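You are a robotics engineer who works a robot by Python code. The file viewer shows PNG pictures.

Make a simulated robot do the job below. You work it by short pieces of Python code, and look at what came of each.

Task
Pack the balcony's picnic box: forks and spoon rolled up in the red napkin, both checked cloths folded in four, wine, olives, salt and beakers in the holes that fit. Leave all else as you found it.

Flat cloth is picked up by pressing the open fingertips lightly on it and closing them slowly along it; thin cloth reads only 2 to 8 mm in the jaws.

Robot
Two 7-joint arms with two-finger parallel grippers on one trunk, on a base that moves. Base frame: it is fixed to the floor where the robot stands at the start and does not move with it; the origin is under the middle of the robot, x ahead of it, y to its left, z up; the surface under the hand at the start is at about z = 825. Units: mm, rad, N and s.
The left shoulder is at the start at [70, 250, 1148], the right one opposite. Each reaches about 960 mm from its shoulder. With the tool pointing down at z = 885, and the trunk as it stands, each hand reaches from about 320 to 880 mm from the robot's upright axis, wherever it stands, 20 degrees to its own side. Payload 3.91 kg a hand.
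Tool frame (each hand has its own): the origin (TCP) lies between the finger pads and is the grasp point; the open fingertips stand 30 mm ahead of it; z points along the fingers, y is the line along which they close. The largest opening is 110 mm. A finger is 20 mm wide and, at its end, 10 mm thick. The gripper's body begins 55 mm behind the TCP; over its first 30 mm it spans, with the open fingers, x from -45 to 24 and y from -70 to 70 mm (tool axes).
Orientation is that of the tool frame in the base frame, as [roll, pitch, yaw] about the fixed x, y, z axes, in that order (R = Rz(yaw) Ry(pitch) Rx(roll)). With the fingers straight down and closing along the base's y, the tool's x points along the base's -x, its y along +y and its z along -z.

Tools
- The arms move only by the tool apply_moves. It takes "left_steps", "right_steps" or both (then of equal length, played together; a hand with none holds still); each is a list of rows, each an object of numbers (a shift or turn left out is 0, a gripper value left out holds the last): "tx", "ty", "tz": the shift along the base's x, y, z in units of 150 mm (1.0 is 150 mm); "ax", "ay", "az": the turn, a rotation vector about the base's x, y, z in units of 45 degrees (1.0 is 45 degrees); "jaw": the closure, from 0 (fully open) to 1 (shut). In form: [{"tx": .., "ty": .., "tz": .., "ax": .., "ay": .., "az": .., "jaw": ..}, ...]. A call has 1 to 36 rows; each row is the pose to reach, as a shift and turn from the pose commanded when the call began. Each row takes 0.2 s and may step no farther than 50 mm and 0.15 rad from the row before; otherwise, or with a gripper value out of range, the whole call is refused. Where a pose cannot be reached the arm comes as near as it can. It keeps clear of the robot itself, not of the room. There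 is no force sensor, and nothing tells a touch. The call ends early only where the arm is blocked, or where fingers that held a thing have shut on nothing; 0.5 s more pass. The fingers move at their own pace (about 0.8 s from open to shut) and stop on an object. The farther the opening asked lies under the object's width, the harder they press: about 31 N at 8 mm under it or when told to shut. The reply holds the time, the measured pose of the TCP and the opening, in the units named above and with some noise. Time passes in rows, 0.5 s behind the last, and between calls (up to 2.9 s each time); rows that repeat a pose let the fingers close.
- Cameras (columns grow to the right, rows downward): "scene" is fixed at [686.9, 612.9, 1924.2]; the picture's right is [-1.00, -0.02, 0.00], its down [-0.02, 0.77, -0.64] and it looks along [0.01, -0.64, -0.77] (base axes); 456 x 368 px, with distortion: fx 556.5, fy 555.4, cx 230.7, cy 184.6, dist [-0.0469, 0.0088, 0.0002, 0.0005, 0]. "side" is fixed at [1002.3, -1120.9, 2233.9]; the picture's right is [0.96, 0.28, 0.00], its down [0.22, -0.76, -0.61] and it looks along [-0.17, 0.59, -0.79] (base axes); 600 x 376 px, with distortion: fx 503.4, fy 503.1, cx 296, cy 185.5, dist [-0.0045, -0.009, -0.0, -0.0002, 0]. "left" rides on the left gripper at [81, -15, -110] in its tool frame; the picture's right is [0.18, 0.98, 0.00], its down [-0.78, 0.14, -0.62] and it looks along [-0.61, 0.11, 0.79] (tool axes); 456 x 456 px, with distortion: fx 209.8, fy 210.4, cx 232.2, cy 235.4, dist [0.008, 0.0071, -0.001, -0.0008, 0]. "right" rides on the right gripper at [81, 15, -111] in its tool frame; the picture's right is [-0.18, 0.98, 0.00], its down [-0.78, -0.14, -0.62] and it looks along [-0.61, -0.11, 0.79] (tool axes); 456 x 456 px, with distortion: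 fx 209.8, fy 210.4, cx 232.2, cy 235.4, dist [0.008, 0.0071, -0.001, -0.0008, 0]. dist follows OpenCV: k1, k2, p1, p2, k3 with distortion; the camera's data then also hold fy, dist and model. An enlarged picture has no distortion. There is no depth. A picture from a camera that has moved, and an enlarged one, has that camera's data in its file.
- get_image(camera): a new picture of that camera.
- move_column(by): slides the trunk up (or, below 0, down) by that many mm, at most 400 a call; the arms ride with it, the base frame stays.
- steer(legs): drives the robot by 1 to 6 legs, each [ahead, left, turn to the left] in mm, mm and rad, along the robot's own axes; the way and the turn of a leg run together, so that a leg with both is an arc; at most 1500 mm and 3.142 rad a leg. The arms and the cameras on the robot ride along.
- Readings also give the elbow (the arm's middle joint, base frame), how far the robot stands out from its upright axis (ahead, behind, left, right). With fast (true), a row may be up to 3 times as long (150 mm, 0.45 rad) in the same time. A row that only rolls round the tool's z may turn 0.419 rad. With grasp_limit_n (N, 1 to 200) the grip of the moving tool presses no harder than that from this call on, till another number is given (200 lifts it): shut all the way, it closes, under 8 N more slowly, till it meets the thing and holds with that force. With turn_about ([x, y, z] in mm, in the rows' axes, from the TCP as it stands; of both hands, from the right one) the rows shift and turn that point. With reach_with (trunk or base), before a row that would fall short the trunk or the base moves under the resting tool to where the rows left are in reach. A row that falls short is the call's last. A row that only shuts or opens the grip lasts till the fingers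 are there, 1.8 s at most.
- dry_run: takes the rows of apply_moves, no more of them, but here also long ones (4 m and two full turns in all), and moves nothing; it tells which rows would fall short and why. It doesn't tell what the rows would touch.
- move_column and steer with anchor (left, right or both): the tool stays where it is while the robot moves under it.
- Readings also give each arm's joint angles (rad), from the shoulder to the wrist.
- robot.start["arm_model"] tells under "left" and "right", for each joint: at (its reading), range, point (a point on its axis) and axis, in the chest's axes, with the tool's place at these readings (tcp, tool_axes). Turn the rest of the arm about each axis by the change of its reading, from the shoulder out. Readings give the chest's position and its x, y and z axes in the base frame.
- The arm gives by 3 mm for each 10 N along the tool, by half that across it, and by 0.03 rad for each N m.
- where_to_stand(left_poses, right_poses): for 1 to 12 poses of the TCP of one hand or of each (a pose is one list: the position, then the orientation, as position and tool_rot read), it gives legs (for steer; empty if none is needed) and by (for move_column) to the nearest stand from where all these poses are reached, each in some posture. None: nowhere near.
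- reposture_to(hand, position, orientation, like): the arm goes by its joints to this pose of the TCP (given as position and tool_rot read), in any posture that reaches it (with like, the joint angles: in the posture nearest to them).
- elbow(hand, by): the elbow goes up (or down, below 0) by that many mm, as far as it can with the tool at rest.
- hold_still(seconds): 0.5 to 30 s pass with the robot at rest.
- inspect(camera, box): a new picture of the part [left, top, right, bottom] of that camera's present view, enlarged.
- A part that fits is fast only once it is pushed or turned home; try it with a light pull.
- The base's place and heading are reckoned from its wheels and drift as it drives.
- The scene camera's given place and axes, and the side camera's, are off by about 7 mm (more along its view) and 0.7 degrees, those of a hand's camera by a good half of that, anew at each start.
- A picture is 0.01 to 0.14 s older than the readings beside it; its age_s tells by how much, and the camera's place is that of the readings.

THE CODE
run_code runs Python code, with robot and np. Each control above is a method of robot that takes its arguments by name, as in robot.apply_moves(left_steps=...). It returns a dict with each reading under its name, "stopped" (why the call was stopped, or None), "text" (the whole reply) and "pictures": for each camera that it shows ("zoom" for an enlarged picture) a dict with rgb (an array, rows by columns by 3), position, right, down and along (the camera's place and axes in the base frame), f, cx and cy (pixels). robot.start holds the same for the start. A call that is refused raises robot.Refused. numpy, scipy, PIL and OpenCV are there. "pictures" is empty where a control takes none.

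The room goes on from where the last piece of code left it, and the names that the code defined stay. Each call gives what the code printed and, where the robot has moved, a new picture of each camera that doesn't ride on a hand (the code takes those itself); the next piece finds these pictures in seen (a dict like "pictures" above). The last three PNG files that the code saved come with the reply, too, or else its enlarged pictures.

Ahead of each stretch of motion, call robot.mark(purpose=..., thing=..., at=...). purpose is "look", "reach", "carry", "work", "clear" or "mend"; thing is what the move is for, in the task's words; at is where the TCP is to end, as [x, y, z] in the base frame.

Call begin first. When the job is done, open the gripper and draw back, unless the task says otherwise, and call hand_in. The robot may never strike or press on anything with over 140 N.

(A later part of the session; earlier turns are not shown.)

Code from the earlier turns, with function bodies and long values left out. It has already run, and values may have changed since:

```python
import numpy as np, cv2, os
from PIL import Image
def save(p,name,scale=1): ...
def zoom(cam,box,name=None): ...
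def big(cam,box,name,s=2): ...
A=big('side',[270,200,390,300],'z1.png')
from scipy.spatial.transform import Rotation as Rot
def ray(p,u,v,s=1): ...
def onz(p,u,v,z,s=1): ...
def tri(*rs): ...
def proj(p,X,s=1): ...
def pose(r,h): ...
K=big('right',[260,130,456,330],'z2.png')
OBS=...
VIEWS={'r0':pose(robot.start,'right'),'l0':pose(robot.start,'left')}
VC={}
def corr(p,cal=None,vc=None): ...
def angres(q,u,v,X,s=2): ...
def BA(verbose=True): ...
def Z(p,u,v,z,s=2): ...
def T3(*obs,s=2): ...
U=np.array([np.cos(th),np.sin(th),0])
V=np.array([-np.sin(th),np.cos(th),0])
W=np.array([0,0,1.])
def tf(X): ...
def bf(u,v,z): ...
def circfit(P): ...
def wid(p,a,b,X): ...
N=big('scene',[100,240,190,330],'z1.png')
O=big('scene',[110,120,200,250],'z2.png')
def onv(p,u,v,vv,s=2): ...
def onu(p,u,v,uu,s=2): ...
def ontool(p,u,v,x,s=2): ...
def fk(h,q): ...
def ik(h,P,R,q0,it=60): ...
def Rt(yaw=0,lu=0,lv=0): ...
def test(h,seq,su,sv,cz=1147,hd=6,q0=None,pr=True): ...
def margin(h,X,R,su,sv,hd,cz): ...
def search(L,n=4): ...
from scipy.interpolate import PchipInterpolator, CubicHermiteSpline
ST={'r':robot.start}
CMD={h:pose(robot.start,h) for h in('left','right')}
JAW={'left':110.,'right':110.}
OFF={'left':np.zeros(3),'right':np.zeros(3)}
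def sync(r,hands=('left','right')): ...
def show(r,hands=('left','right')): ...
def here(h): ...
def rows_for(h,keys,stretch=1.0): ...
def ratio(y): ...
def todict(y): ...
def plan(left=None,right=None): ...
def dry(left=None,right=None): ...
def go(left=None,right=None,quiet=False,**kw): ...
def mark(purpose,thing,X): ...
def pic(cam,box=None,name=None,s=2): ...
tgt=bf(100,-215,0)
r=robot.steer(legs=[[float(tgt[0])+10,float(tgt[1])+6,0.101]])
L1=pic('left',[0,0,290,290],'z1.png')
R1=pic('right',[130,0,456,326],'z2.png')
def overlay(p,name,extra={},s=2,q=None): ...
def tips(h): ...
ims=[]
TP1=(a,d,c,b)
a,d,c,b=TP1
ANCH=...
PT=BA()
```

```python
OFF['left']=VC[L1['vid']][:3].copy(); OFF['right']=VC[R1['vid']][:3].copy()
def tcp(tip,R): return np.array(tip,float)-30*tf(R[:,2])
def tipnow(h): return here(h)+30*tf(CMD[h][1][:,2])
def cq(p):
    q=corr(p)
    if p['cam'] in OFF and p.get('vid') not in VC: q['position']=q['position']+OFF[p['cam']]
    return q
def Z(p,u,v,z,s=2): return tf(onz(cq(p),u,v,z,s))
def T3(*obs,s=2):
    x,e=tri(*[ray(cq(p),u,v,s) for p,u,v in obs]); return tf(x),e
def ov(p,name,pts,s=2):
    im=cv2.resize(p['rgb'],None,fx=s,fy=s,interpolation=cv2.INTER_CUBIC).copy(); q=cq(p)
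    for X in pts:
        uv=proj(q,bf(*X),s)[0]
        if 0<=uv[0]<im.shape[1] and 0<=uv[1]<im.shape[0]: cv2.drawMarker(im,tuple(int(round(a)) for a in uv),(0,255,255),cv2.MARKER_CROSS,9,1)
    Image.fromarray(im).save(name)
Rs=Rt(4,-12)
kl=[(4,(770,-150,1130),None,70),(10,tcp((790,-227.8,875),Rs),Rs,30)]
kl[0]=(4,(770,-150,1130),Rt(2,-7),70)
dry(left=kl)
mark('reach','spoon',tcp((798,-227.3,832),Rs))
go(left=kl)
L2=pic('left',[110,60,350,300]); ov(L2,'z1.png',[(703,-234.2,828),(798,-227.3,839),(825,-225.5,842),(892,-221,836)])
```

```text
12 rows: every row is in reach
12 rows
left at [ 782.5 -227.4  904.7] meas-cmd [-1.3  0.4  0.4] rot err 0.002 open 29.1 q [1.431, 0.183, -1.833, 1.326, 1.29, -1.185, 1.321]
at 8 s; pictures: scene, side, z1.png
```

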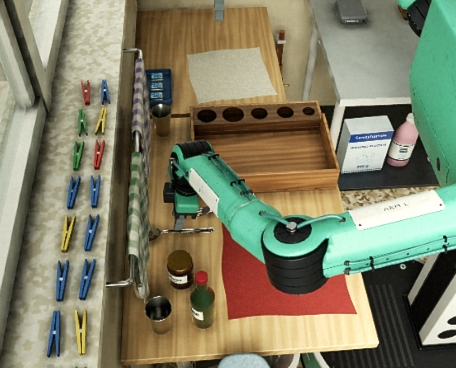

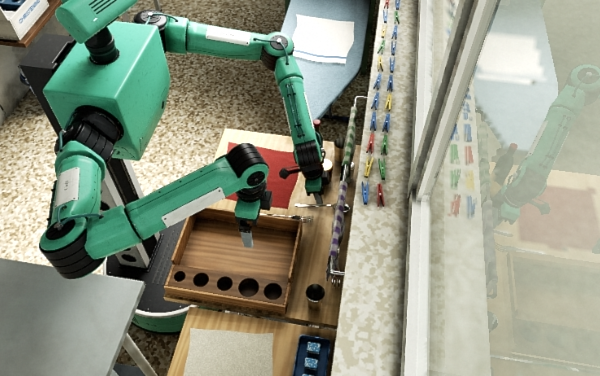

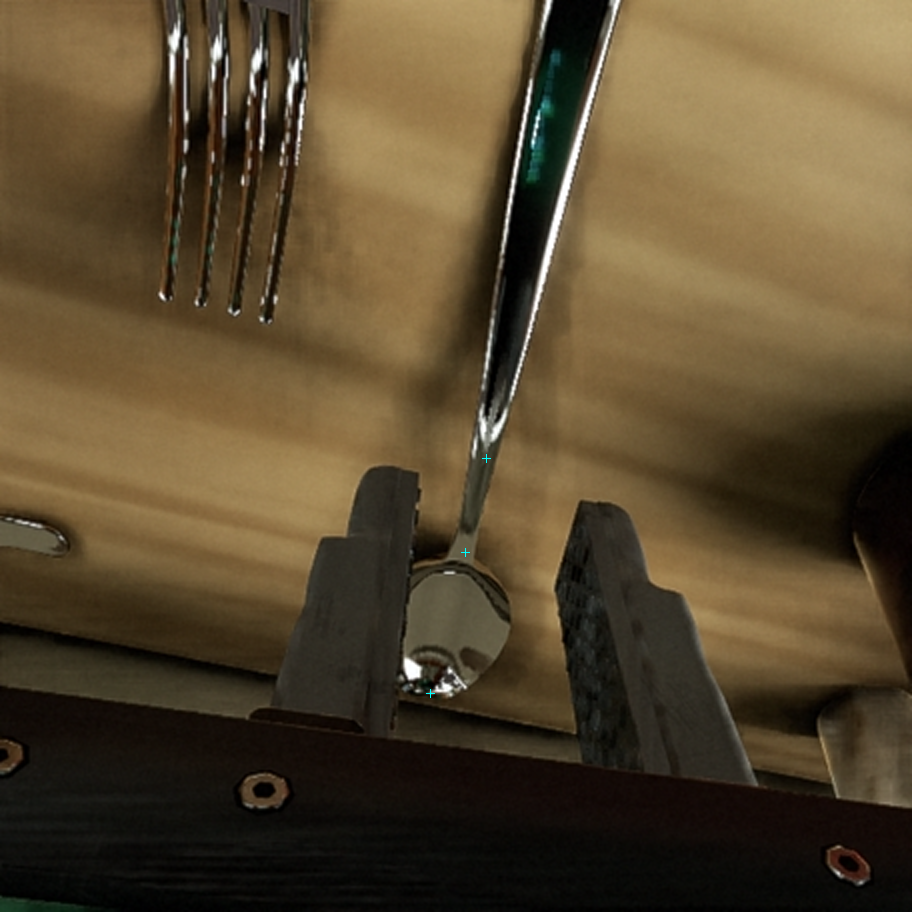

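```python
go(left=[(4,tcp((796,-227.6,831.5),Rs),Rs,26)])
go(left=[(1,None,None,0)])
mark('carry','spoon',tcp((506,-120,836),Rt(-90)))
go(left=[(2,tcp((790,-227.6,850),Rs),Rs,0),(5,tcp((720,-228,885),Rs),Rs,0)])
p=pic('left',None,'z1.png')
p2=pic('side',[270,170,370,235],'z2.png')
```

```text
4 rows
left at [ 788.5 -227.6  861.7] meas-cmd [-1.3 -0.   0.9] rot err 0.004 open 25.9 q [1.377, 0.152, -1.864, 1.241, 1.274, -1.127, 1.295]
1 rows
left at [ 788.8 -227.3  861.8] meas-cmd [-1.   0.3  1. ] rot err 0.005 open 6.4 q [1.377, 0.152, -1.864, 1.241, 1.274, -1.129, 1.293]
5 rows
left at [ 712.8 -227.   915.2] meas-cmd [-0.9  1.   0.9] rot err 0.006 open 6.7 q [1.471, 0.243, -1.869, 1.585, 1.246, -1.222, 1.524]
at 11 s; pictures: scene, side, z1.png, z2.png
```

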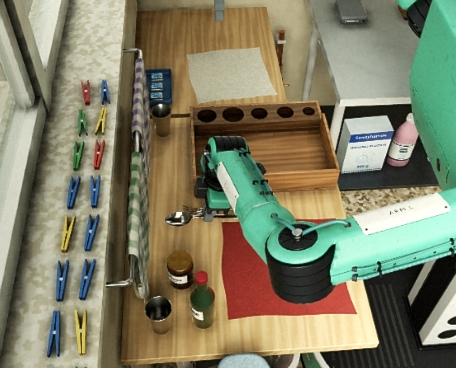

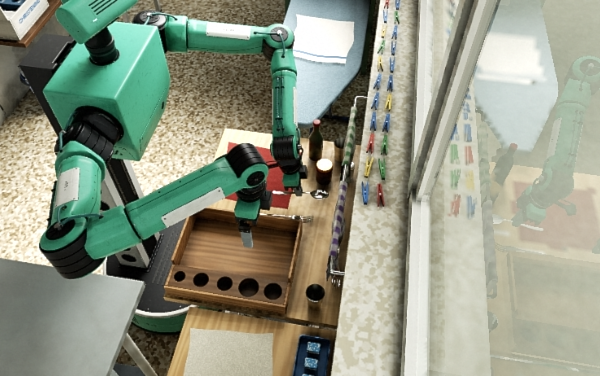

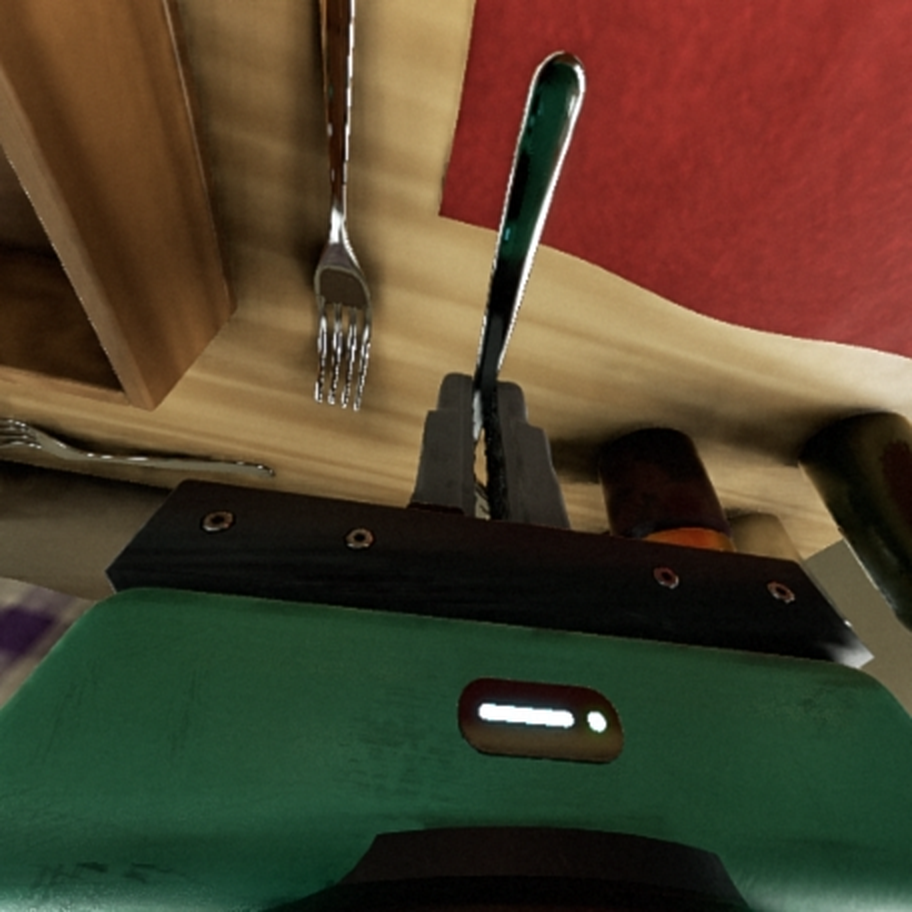

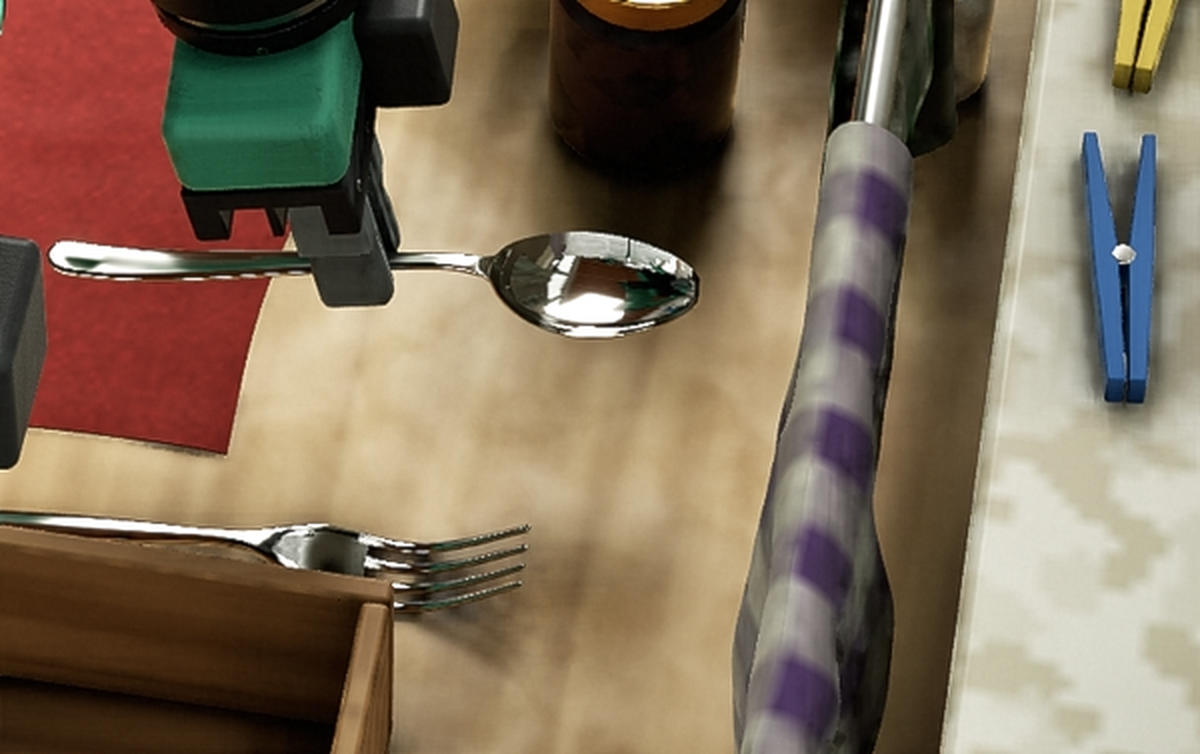

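```python
Rp=Rt(-90,0,12)
kl=[(5,(600,-180,915),Rt(-40,-7,6),0),(11,tcp((503,-120,862),Rp),Rp,0),(15,tcp((503,-120,835),Rp),Rp,0)]
dry(left=kl)
go(left=kl)
go(left=[(2,None,None,20)])
p=pic('left',None,'z1.png')
Rf=Rt(1.4,0)
# left draws back toward its side, right comes in over fork 1
kl=[(3,tcp((503,-115,885),Rp),Rp,22),(12,(470,40,1010),Rt(-90,0,8),40)]
kr=[(5,(668,-450,1130),Rt(0.5),70),(13,(672,-291,905),Rf,30)]
dry(left=kl,right=kr)
```

```text
20 rows: every row is in reach
20 rows
left at [ 502.  -112.9  865.3] meas-cmd [-1.   0.9  1. ] rot err 0.006 open 6.7 q [1.511, 0.597, -2.196, 2.189, 1.065, -0.874, 0.188]
2 rows
left at [ 501.7 -112.7  865.2] meas-cmd [-1.3  1.   0.9] rot err 0.004 open 19.8 q [1.508, 0.599, -2.194, 2.192, 1.051, -0.878, 0.197]
13 rows: every row is in reach
at 17 s; pictures: scene, side, z1.png
```

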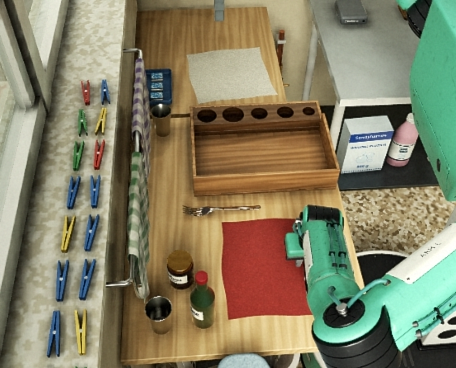

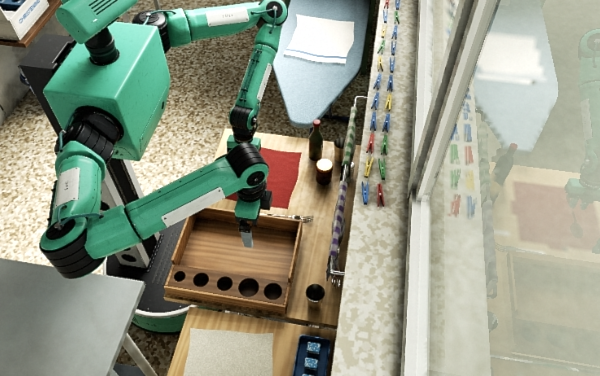

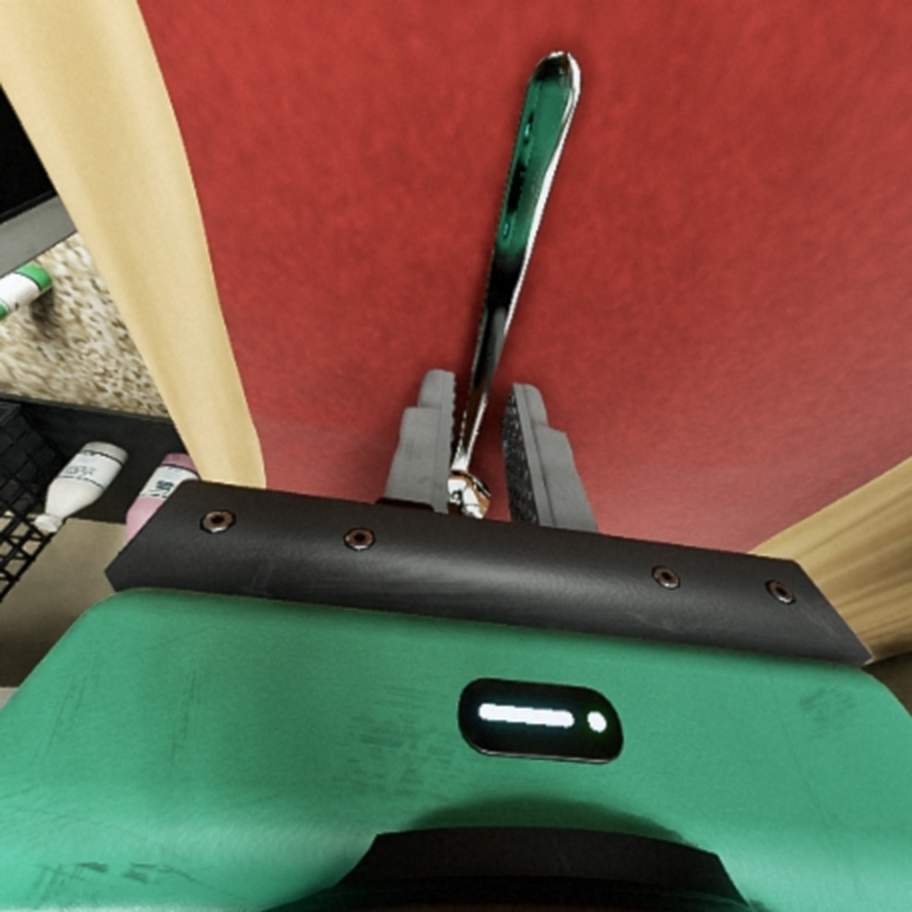

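```python
kl=[(3,tcp((503,-115,885),Rp),Rp,22),(12,(470,70,1010),Rt(-90,0,8),40)]
mark('reach','fork',(674,-291,861))
go(left=kl,right=kr)
R2=pic('right',[100,60,340,300]); ov(R2,'z1.png',[(582,-293,828),(674,-290.8,838),(693,-290,838),(775.7,-288.4,843.7)])
```

```text
13 rows
left at [ 469.5   70.1 1010.4] meas-cmd [-0.5  0.1  0.4] rot err 0.005 open 40.0 q [1.852, 1.314, -2.131, 2.489, 1.438, -1.21, -0.401]
right at [ 671.4 -291.1  906. ] meas-cmd [-0.6 -0.1  1. ] rot err 0.004 open 29.1 q [1.616, 0.407, -2.077, 1.723, -1.606, 1.084, -1.859]
at 21 s; pictures: scene, side, z1.png
```

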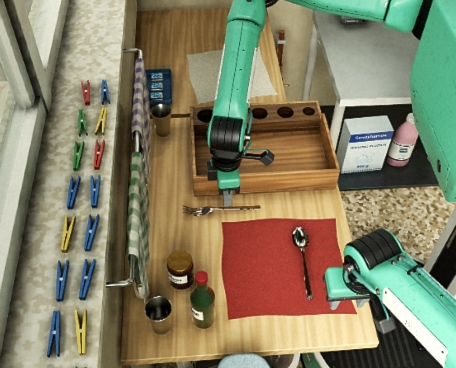

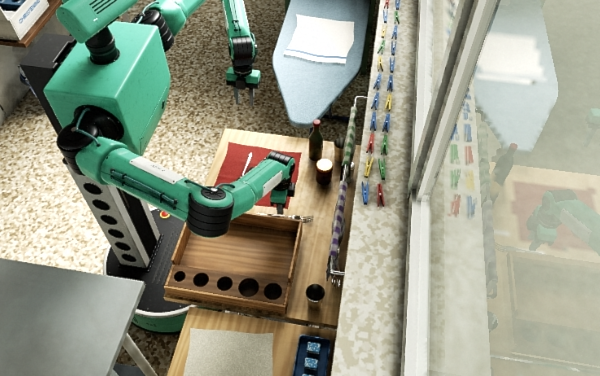

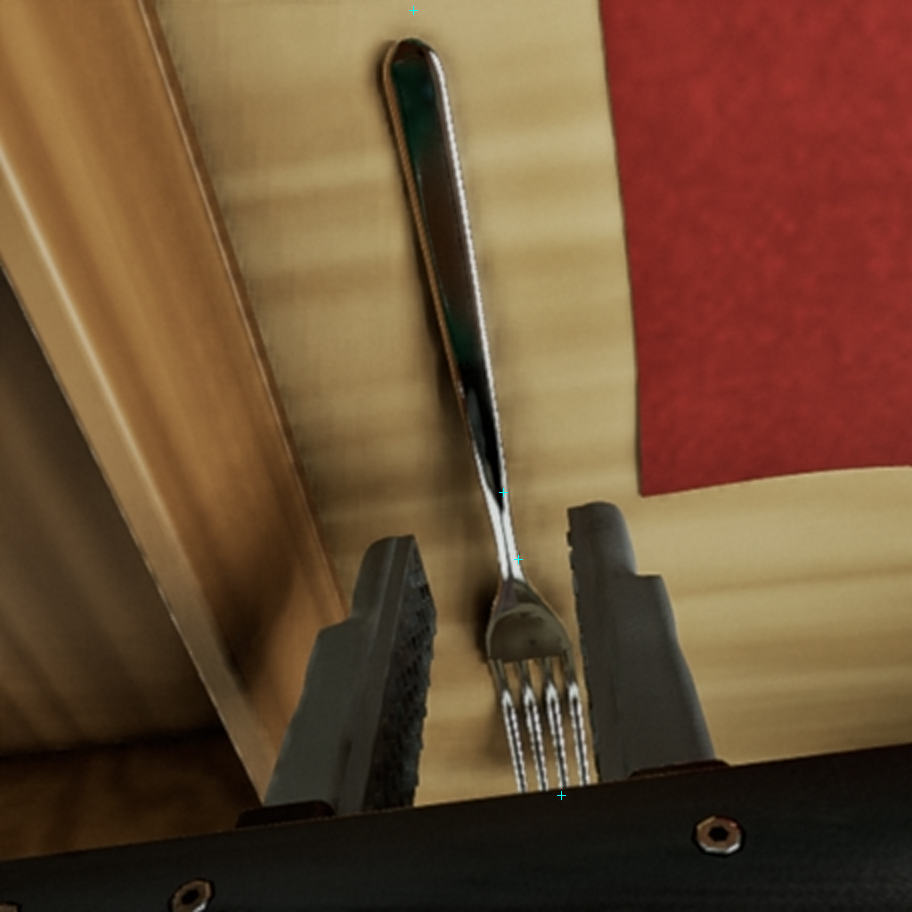

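```python
print('napFR seen',Z(R2,642,496,826.3),tf(PT['napFR']),'fork end',Z(R2,410,40,828))
SC=pic('scene',[210,200,370,330],'z1.png')
def redmask(p):
    a=p['rgb'].astype(float); return ((a[...,0]>1.9*a[...,1])&(a[...,0]>1.8*a[...,2])&(a[...,0]>45)).astype(np.uint8)
def topview(p,name,u0=360,u1=760,v0=-360,v1=100,z=827,k=2,grid=50):
    us=np.arange(u1,u0,-1/k); vs=np.arange(v1,v0,-1/k); VV,UU=np.meshgrid(vs,us)
    X=UU.reshape(-1,1)*U+VV.reshape(-1,1)*V+z*W; q=cq(p); Xc=X-q['position']
    x=Xc@q['right']/(Xc@q['along']); y=Xc@q['down']/(Xc@q['along'])
    if 'dist' in q:
        k1,k2,p1,p2,_=q['dist']; r2=x*x+y*y; f=1+k1*r2+k2*r2*r2
        x,y=x*f+2*p1*x*y+p2*(r2+2*x*x),y*f+p1*(r2+2*y*y)+2*p2*x*y
    mx=(x*q['f']+q['cx']); my=(y*q.get('fy',q['f'])+q['cy']); mx[Xc@q['along']<=0]=-10
    im=cv2.remap(p['rgb'],mx.reshape(UU.shape).astype(np.float32),my.reshape(UU.shape).astype(np.float32),cv2.INTER_CUBIC)
    raw=im.copy(); ovl=im.copy()
    for u in range(int(np.ceil(u0/grid))*grid,u1,grid):
        r=int((u1-u)*k); cv2.line(ovl,(0,r),(im.shape[1],r),(0,255,255),1)
    for v in range(int(np.ceil(v0/grid))*grid,v1,grid):
        c=int((v1-v)*k); cv2.line(ovl,(c,0),(c,im.shape[0]),(0,255,255),1)
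    im=cv2.addWeighted(im,0.7,ovl,0.3,0)
    for u in range(int(np.ceil(u0/grid))*grid,u1,grid): cv2.putText(im,str(u),(2,int((u1-u)*k)-2),0,0.45,(0,255,255),1)
    for v in range(int(np.ceil(v0/grid))*grid,v1,grid): cv2.putText(im,str(v),(int((v1-v)*k)+2,12),0,0.45,(0,255,255),1)
    if name: Image.fromarray(im).save(name)
    return im
topview(SC,'z2.png',z=829)
go(right=[(4,(678,-291.3,861),Rf,26)])
go(right=[(1,None,None,0)])
```

```text
napFR seen [ 686.2 -256.5  826.3] [ 682.2 -254.7  826.3] fork end [ 586.1 -294.5  828. ]
4 rows
right at [ 676.8 -290.6  861.4] meas-cmd [-1.2  0.7  0.4] rot err 0.007 open 25.9 q [1.552, 0.37, -2.117, 1.651, -1.651, 1.023, -1.866]
1 rows
right at [ 676.7 -291.5  861.6] meas-cmd [-1.3 -0.2  0.6] rot err 0.005 open 6.7 q [1.55, 0.375, -2.115, 1.653, -1.651, 1.018, -1.869]
at 22 s; pictures: scene, side, z1.png, z2.png
```

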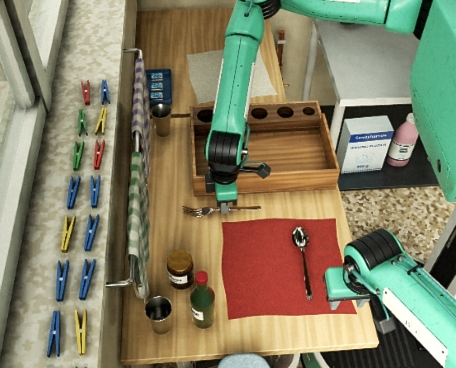

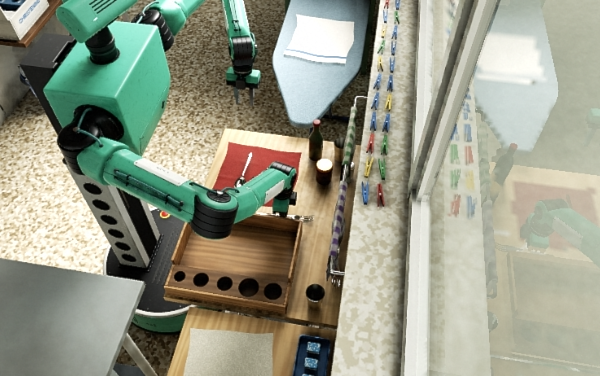

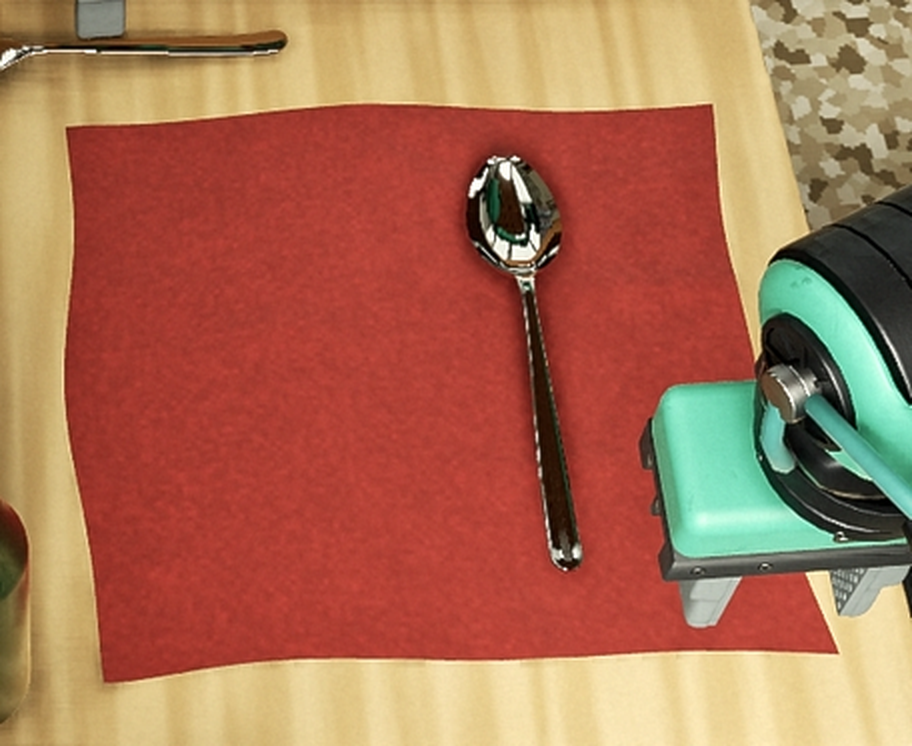

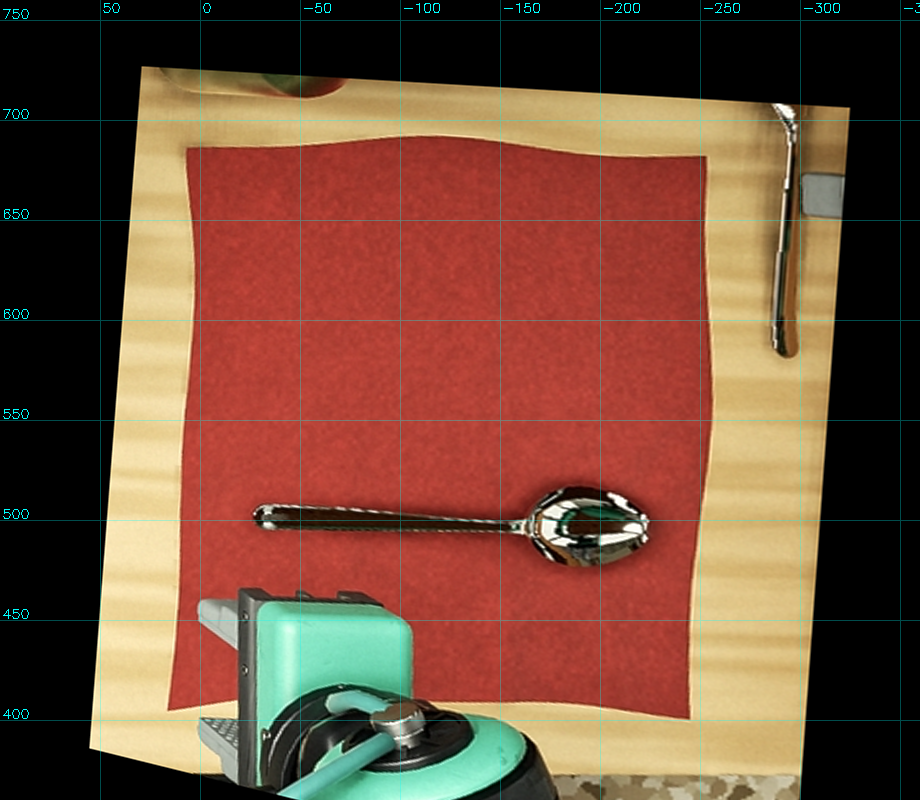

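```python
OFF['right']=OFF['right']+bf(-3,-1,0)
Rq=Rt(-91.4,0,0)
kr=[(3,(672,-289,893),Rf,0),(8,(590,-205,915),Rt(-42),0),(14,(502,-116,897),Rq,0),(17,(502,-116,876),Rq,0)]
dry(right=kr)
mark('carry','fork',(502,-116,876))
go(right=kr)
p=pic('right',[100,20,360,280],'z1.png')
```

```text
24 rows: every row is in reach
24 rows
right at [ 500.6 -116.1  876.2] meas-cmd [-1.4 -0.1  0.2] rot err 0.005 open 6.7 q [1.471, 0.005, -2.025, 1.831, -1.799, 1.164, 0.339]
at 28 s; pictures: scene, side, z1.png
```

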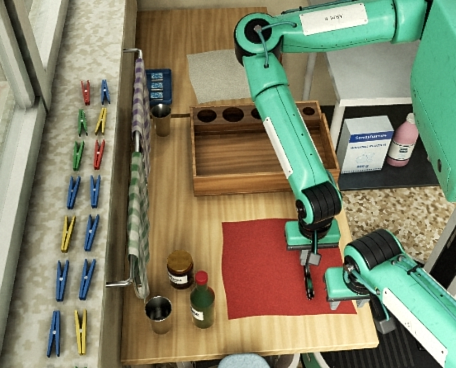

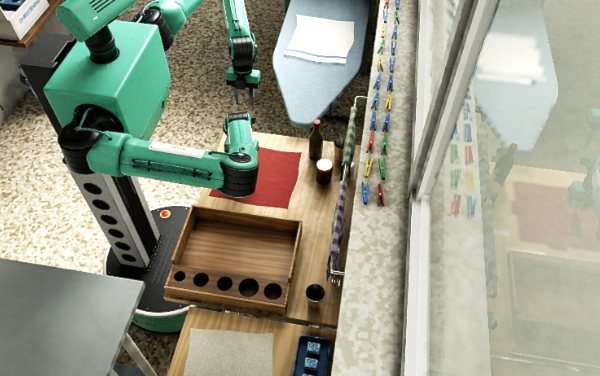

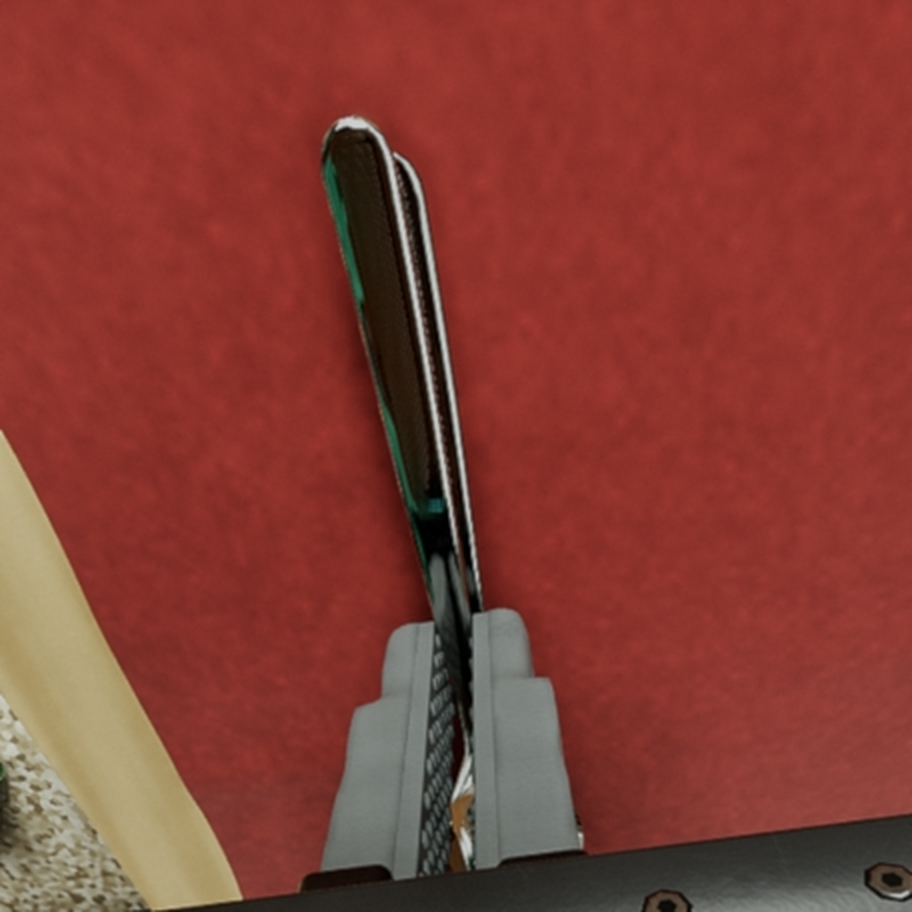

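```python
go(right=[(2,None,None,18)])
R2f=Rt(-86.5,-22)
kr=[(3,(502,-118,925),Rq,20),(9,(680,-330,1000),Rt(-89,-12),20),(14,tcp((815,-432,905),R2f),R2f,20),(18,tcp((848,-434,862),R2f),R2f,20)]
dry(right=kr)
mark('reach','second fork',tcp((873.5,-434,832),R2f))
go(right=kr)
R3=pic('right',None); ov(R3,'z1.png',[(867.5,-334,827.6),(873.5,-434,838),(879.2,-526.7,840)])
SC=pic('scene',[260,210,350,310],'z2.png')
```

```text
2 rows
right at [ 500.8 -116.1  876.6] meas-cmd [-1.2 -0.1  0.6] rot err 0.007 open 18.2 q [1.471, 0.005, -2.023, 1.829, -1.798, 1.166, 0.346]
24 rows: every row is in reach
24 rows
right at [ 835.5 -434.4  890.1] meas-cmd [-1.2 -0.4  0.3] rot err 0.005 open 18.2 q [1.555, 0.572, -2.079, 1.438, -1.901, 0.836, -0.555]
at 34 s; pictures: scene, side, z1.png, z2.png
```

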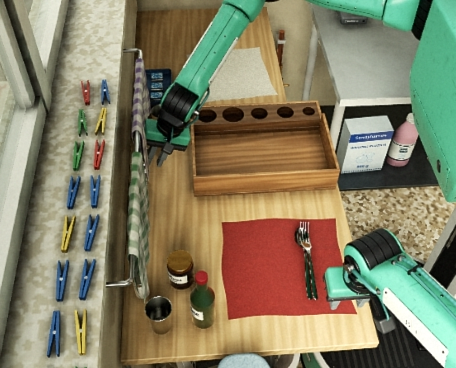

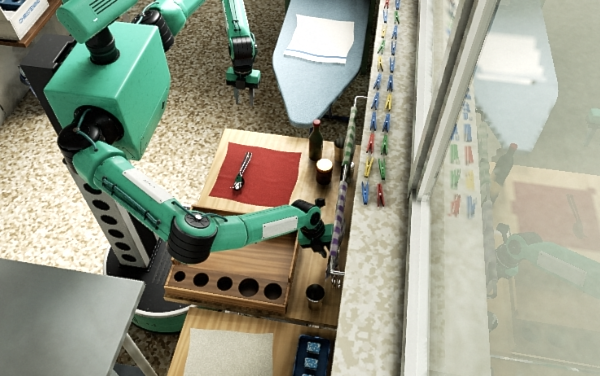

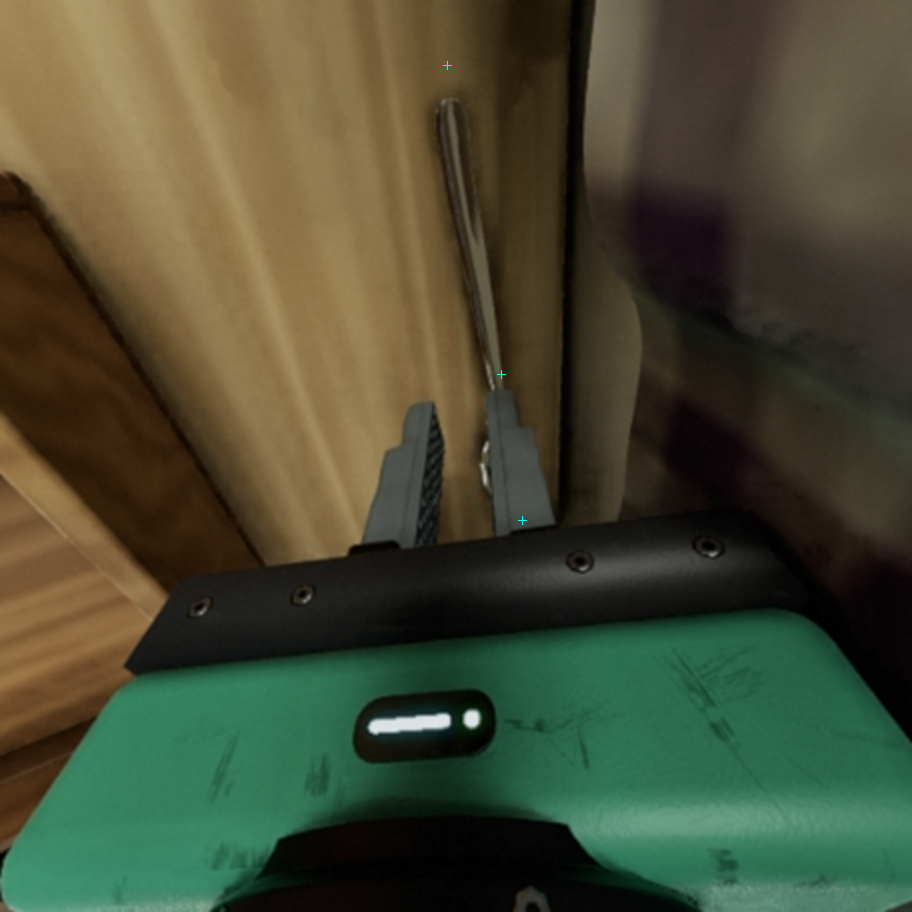

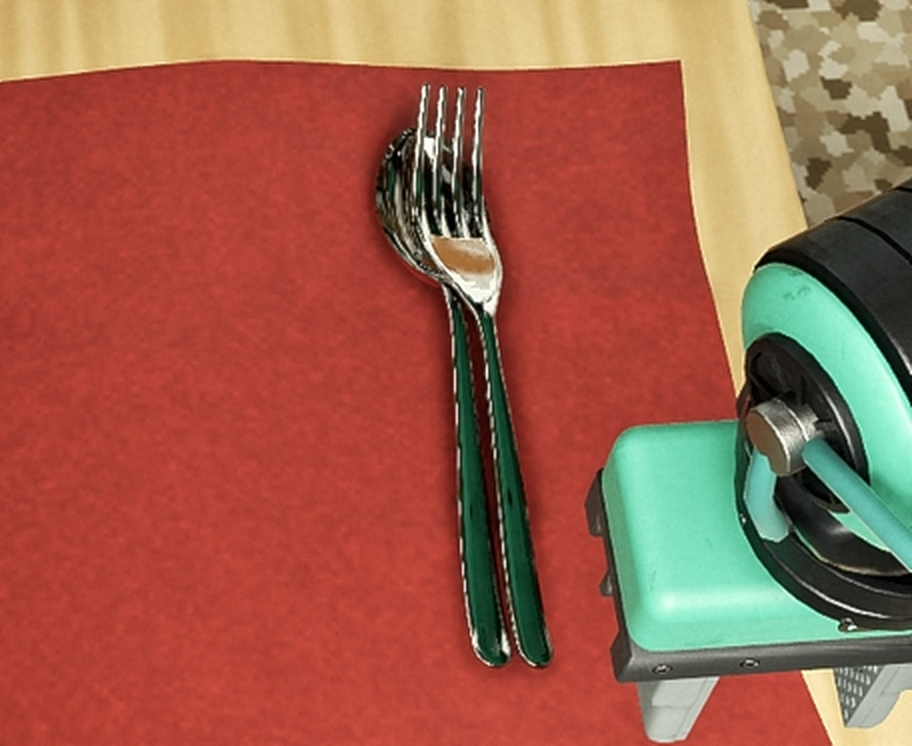

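```python
print(Z(R3,450,98,828),Z(R3,494,380,837),Z(R3,494,380,834))
go(right=[(3,tcp((868,-436,843),R2f),R2f,22),(5,tcp((873,-436,833),R2f),R2f,22)])
R4=pic('right',[130,80,330,280],'z1.png')
```

```text
[ 867.2 -341.4  828. ] [ 870.3 -436.6  837. ] [ 871.5 -438.2  834. ]
5 rows
right at [ 860.4 -436.2  861.8] meas-cmd [-1.4 -0.2  1. ] rot err 0.005 open 21.4 q [1.491, 0.517, -2.065, 1.29, -1.861, 0.794, -0.637]
at 35 s; pictures: scene, side, z1.png
```

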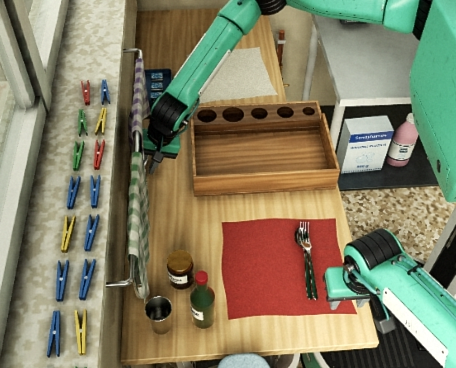

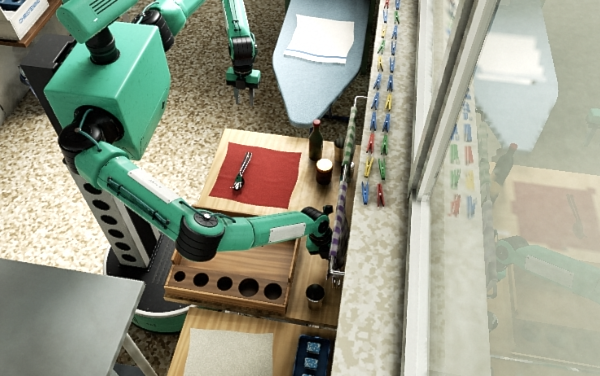

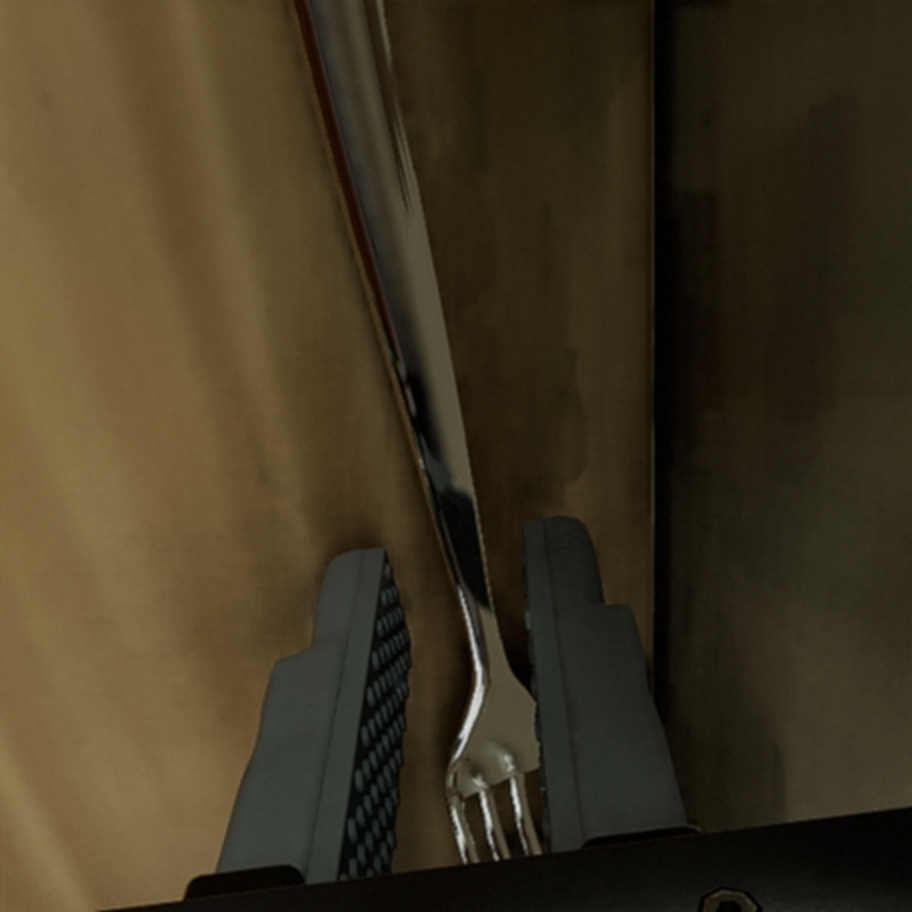

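```python
go(right=[(1,tcp((872.7,-436,831.5),R2f),R2f,12),(2,tcp((872.5,-436,830),R2f),R2f,0),(3,None,None,0)])
mark('carry','second fork',(505,-116,878))
go(right=[(2,tcp((866,-436,843),R2f),R2f,0),(6,tcp((822,-432,885),R2f),R2f,0),(9,tcp((800,-425,930),R2f),R2f,0)])
R4=pic('right',[110,20,350,260],'z1.png')
SC=pic('scene',[240,200,370,330]); topview(SC,'z2.png',u0=400,u1=620,v0=-270,v1=20,z=836,k=3)
```

```text
3 rows
right at [ 860.8 -435.7  861.3] meas-cmd [-0.4  0.3  3.5] rot err 0.006 open 6.1 q [1.489, 0.513, -2.065, 1.286, -1.864, 0.791, -0.639]
9 rows
right at [ 836.7 -434.6  887.7] meas-cmd [ 48.   -9.6 -70.1] rot err 0.005 open 0.0 q [1.545, 0.572, -2.068, 1.428, -1.906, 0.838, -0.562]
STOPPED stopped in row 4 (right hand): the held thing left the tool; the commanded pose is now the measured one
clock: 36.8
left_position: [459.6, 121.1, 1011.4]
left_tool_rot: [-3.138, 0.143, 1.677]
left_opening: 40.0
left_joint angles: [1.852, 1.316, -2.129, 2.489, 1.44, -1.21, -0.401]
left_elbow: [265.9, 455.0, 1289.1]
right_position: [879.8, -344.6, 889.3]
right_tool_rot: [2.761, 0.026, 1.73]
right_opening: 0.0
right_joint angles: [1.545, 0.572, -2.068, 1.428, -1.906, 0.838, -0.562]
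right_elbow: [599.9, -602.0, 1248.0]
right joints allow a turn about the tool's z of: [3.84, -2.443]
trunk travel left (down, up): [-701.0, 239.0]
robot x, y, heading: [138.3, -193.9, 0.094]
stands out: [750.0, 290.0, 710.0, 540.0]
chest position: [146.6, -192.1, 1266.1]
chest axes: [[0.9953, 0.0967, -0.0033], [-0.0968, 0.9953, -0.0005], [0.0033, 0.0009, 1.0]]
stopped in row 4 (right hand): the held thing left the tool; the commanded pose is now the measured one
Traceback (most recent call last):
  File "code27", line 4, in <module>
    go(right=[(2,tcp((866,-436,843),R2f),R2f,0),(6,tcp((822,-432,885),R2f),R2f,0),(9,tcp((800,-425,930),R2f),R2f,0)])
    ~~^^^^^^^^^^^^^^^^^^^^^^^^^^^^^^^^^^^^^^^^^^^^^^^^^^^^^^^^^^^^^^^^^^^^^^^^^^^^^^^^^^^^^^^^^^^^^^^^^^^^^^^^^^^^^^^
  File "code16", line 60, in go
    if r['stopped']: print(r['text']); raise RuntimeError('stopped: '+str(r['stopped']))
                                       ^^^^^^^^^^^^^^^^^^^^^^^^^^^^^^^^^^^^^^^^^^^^^^^^^
RuntimeError: stopped: stopped in row 4 (right hand): the held thing left the tool; the commanded pose is now the measured one
at 37 s; pictures: scene, side
```

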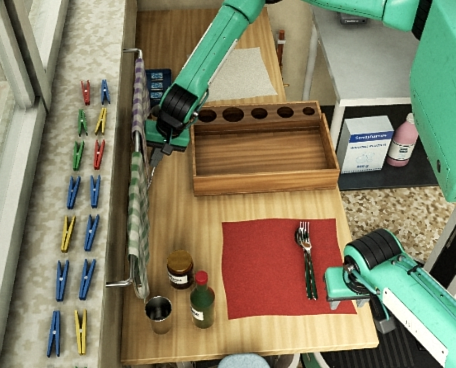

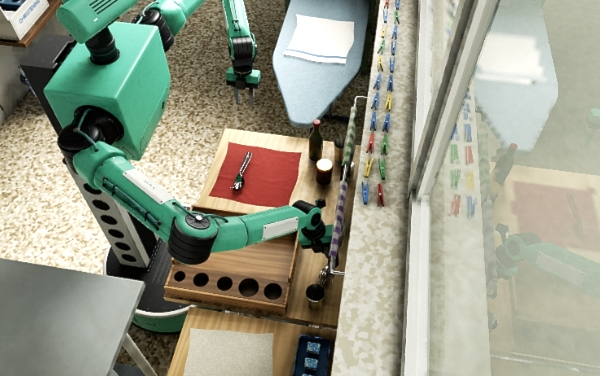

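```python
sync(ST['r'],['right']); JAW['right']=0
R5=pic('right',None,'z1.png')
a=pic('side',[290,225,370,315],'z2.png'); b=pic('scene',[120,110,210,200],'z3.png')
print(tipnow('right'))
```

```text
[ 847.9 -434.8  859.8]
at 37 s; pictures: z1.png, z2.png, z3.png
```

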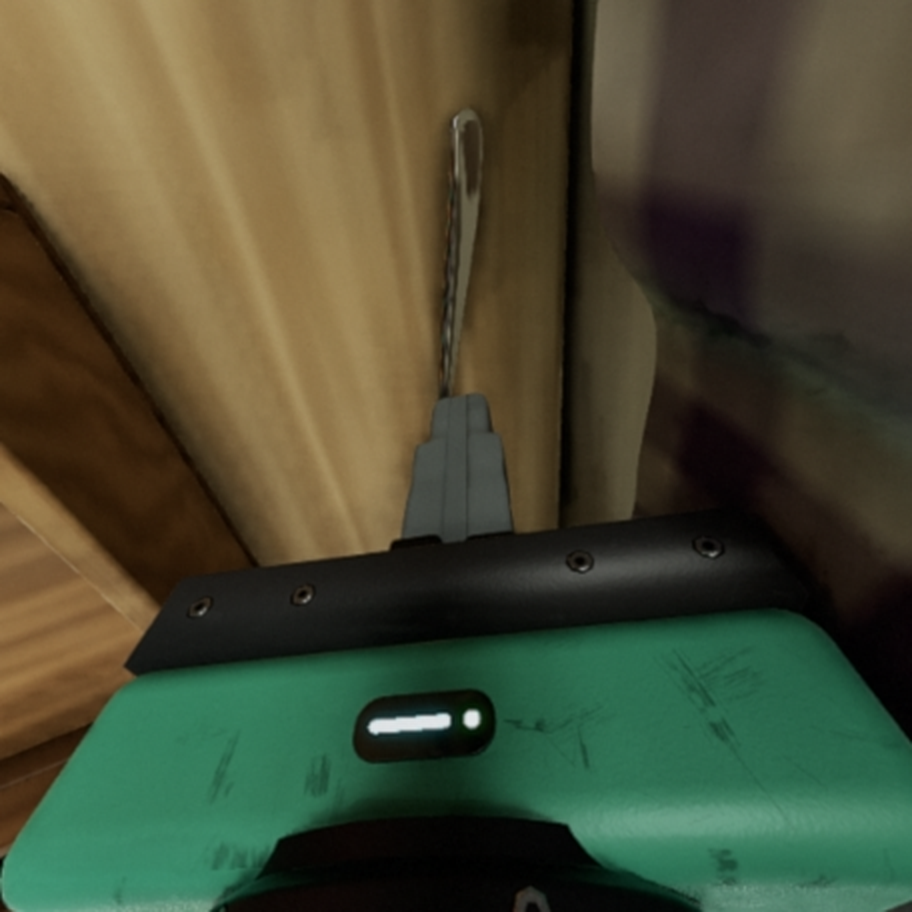

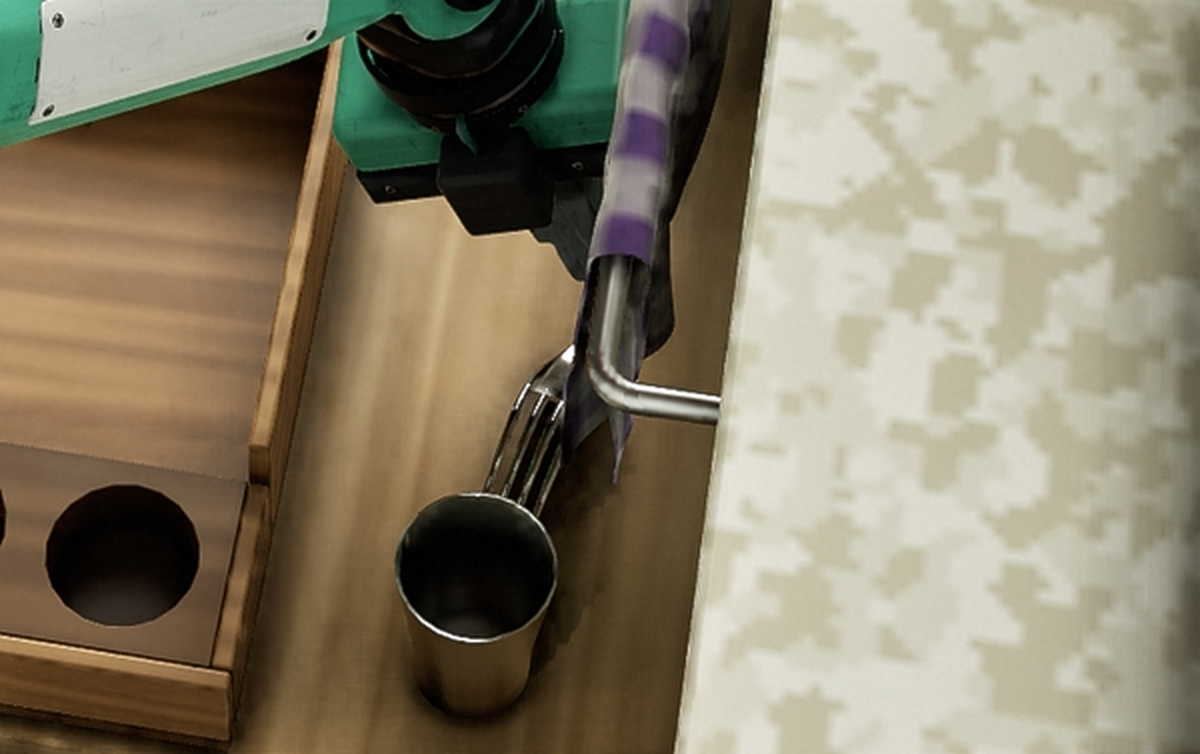

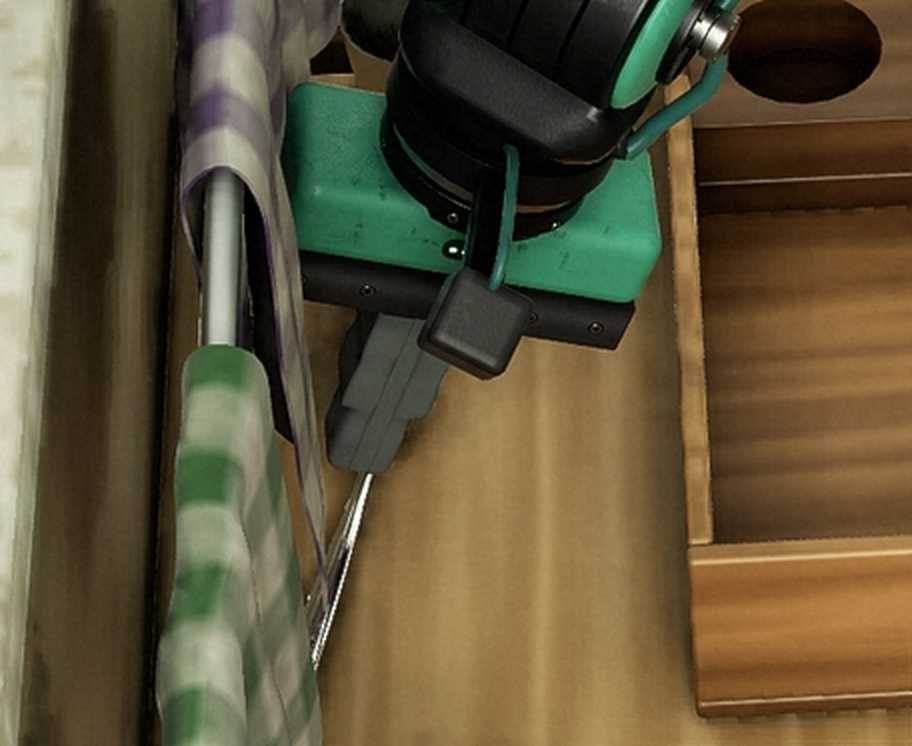

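```python
def plane(p,uv1,uv2,s=2):
    o,d1=ray(cq(p),*uv1,s); _,d2=ray(cq(p),*uv2,s); n=np.cross(d1,d2); return o,n/np.linalg.norm(n)
def hit(p,uv,pl,s=2):
    o,d=ray(cq(p),*uv,s); return tf(o+d*((pl[0]-o)@pl[1])/(d@pl[1]))
print('scene',Z(b,366,478,835),Z(b,330,585,830),'side neck',Z(a,573,350,835),Z(a,540,392,830),Z(a,516,500,838))
print('hand',Z(R5,467,110,827),Z(R5,448,390,834))
# profile of fork 1 as it lay, from the left camera picture (side-on) 
print('fork2 before, side-on',[hit(L1,uv,(bf(867.5,-334,0),np.cross(bf(11.7,-193,0),W))) for uv in [(203,410),(150,405),(100,401),(50,396),(2,389)]])
c=pic('right',[170,30,290,230],'z1.png')
```

```text
scene [ 847.  -438.1  835. ] [ 858.5 -398.2  830. ] side neck [ 842.9 -456.3  835. ] [ 833.  -473.1  830. ] [ 830.7 -522.2  838. ]
hand [ 872.8 -345.3  827. ] [ 849.5 -435.1  834. ]
fork2 before, side-on [array([ 867.6, -335. ,  825.3]), array([ 869.5, -367.6,  827.9]), array([ 871.3, -396.8,  831.9]), array([ 873.1, -426.9,  833.7]), array([ 875.1, -459.2,  830.6])]
at 37 s; pictures: z1.png
```

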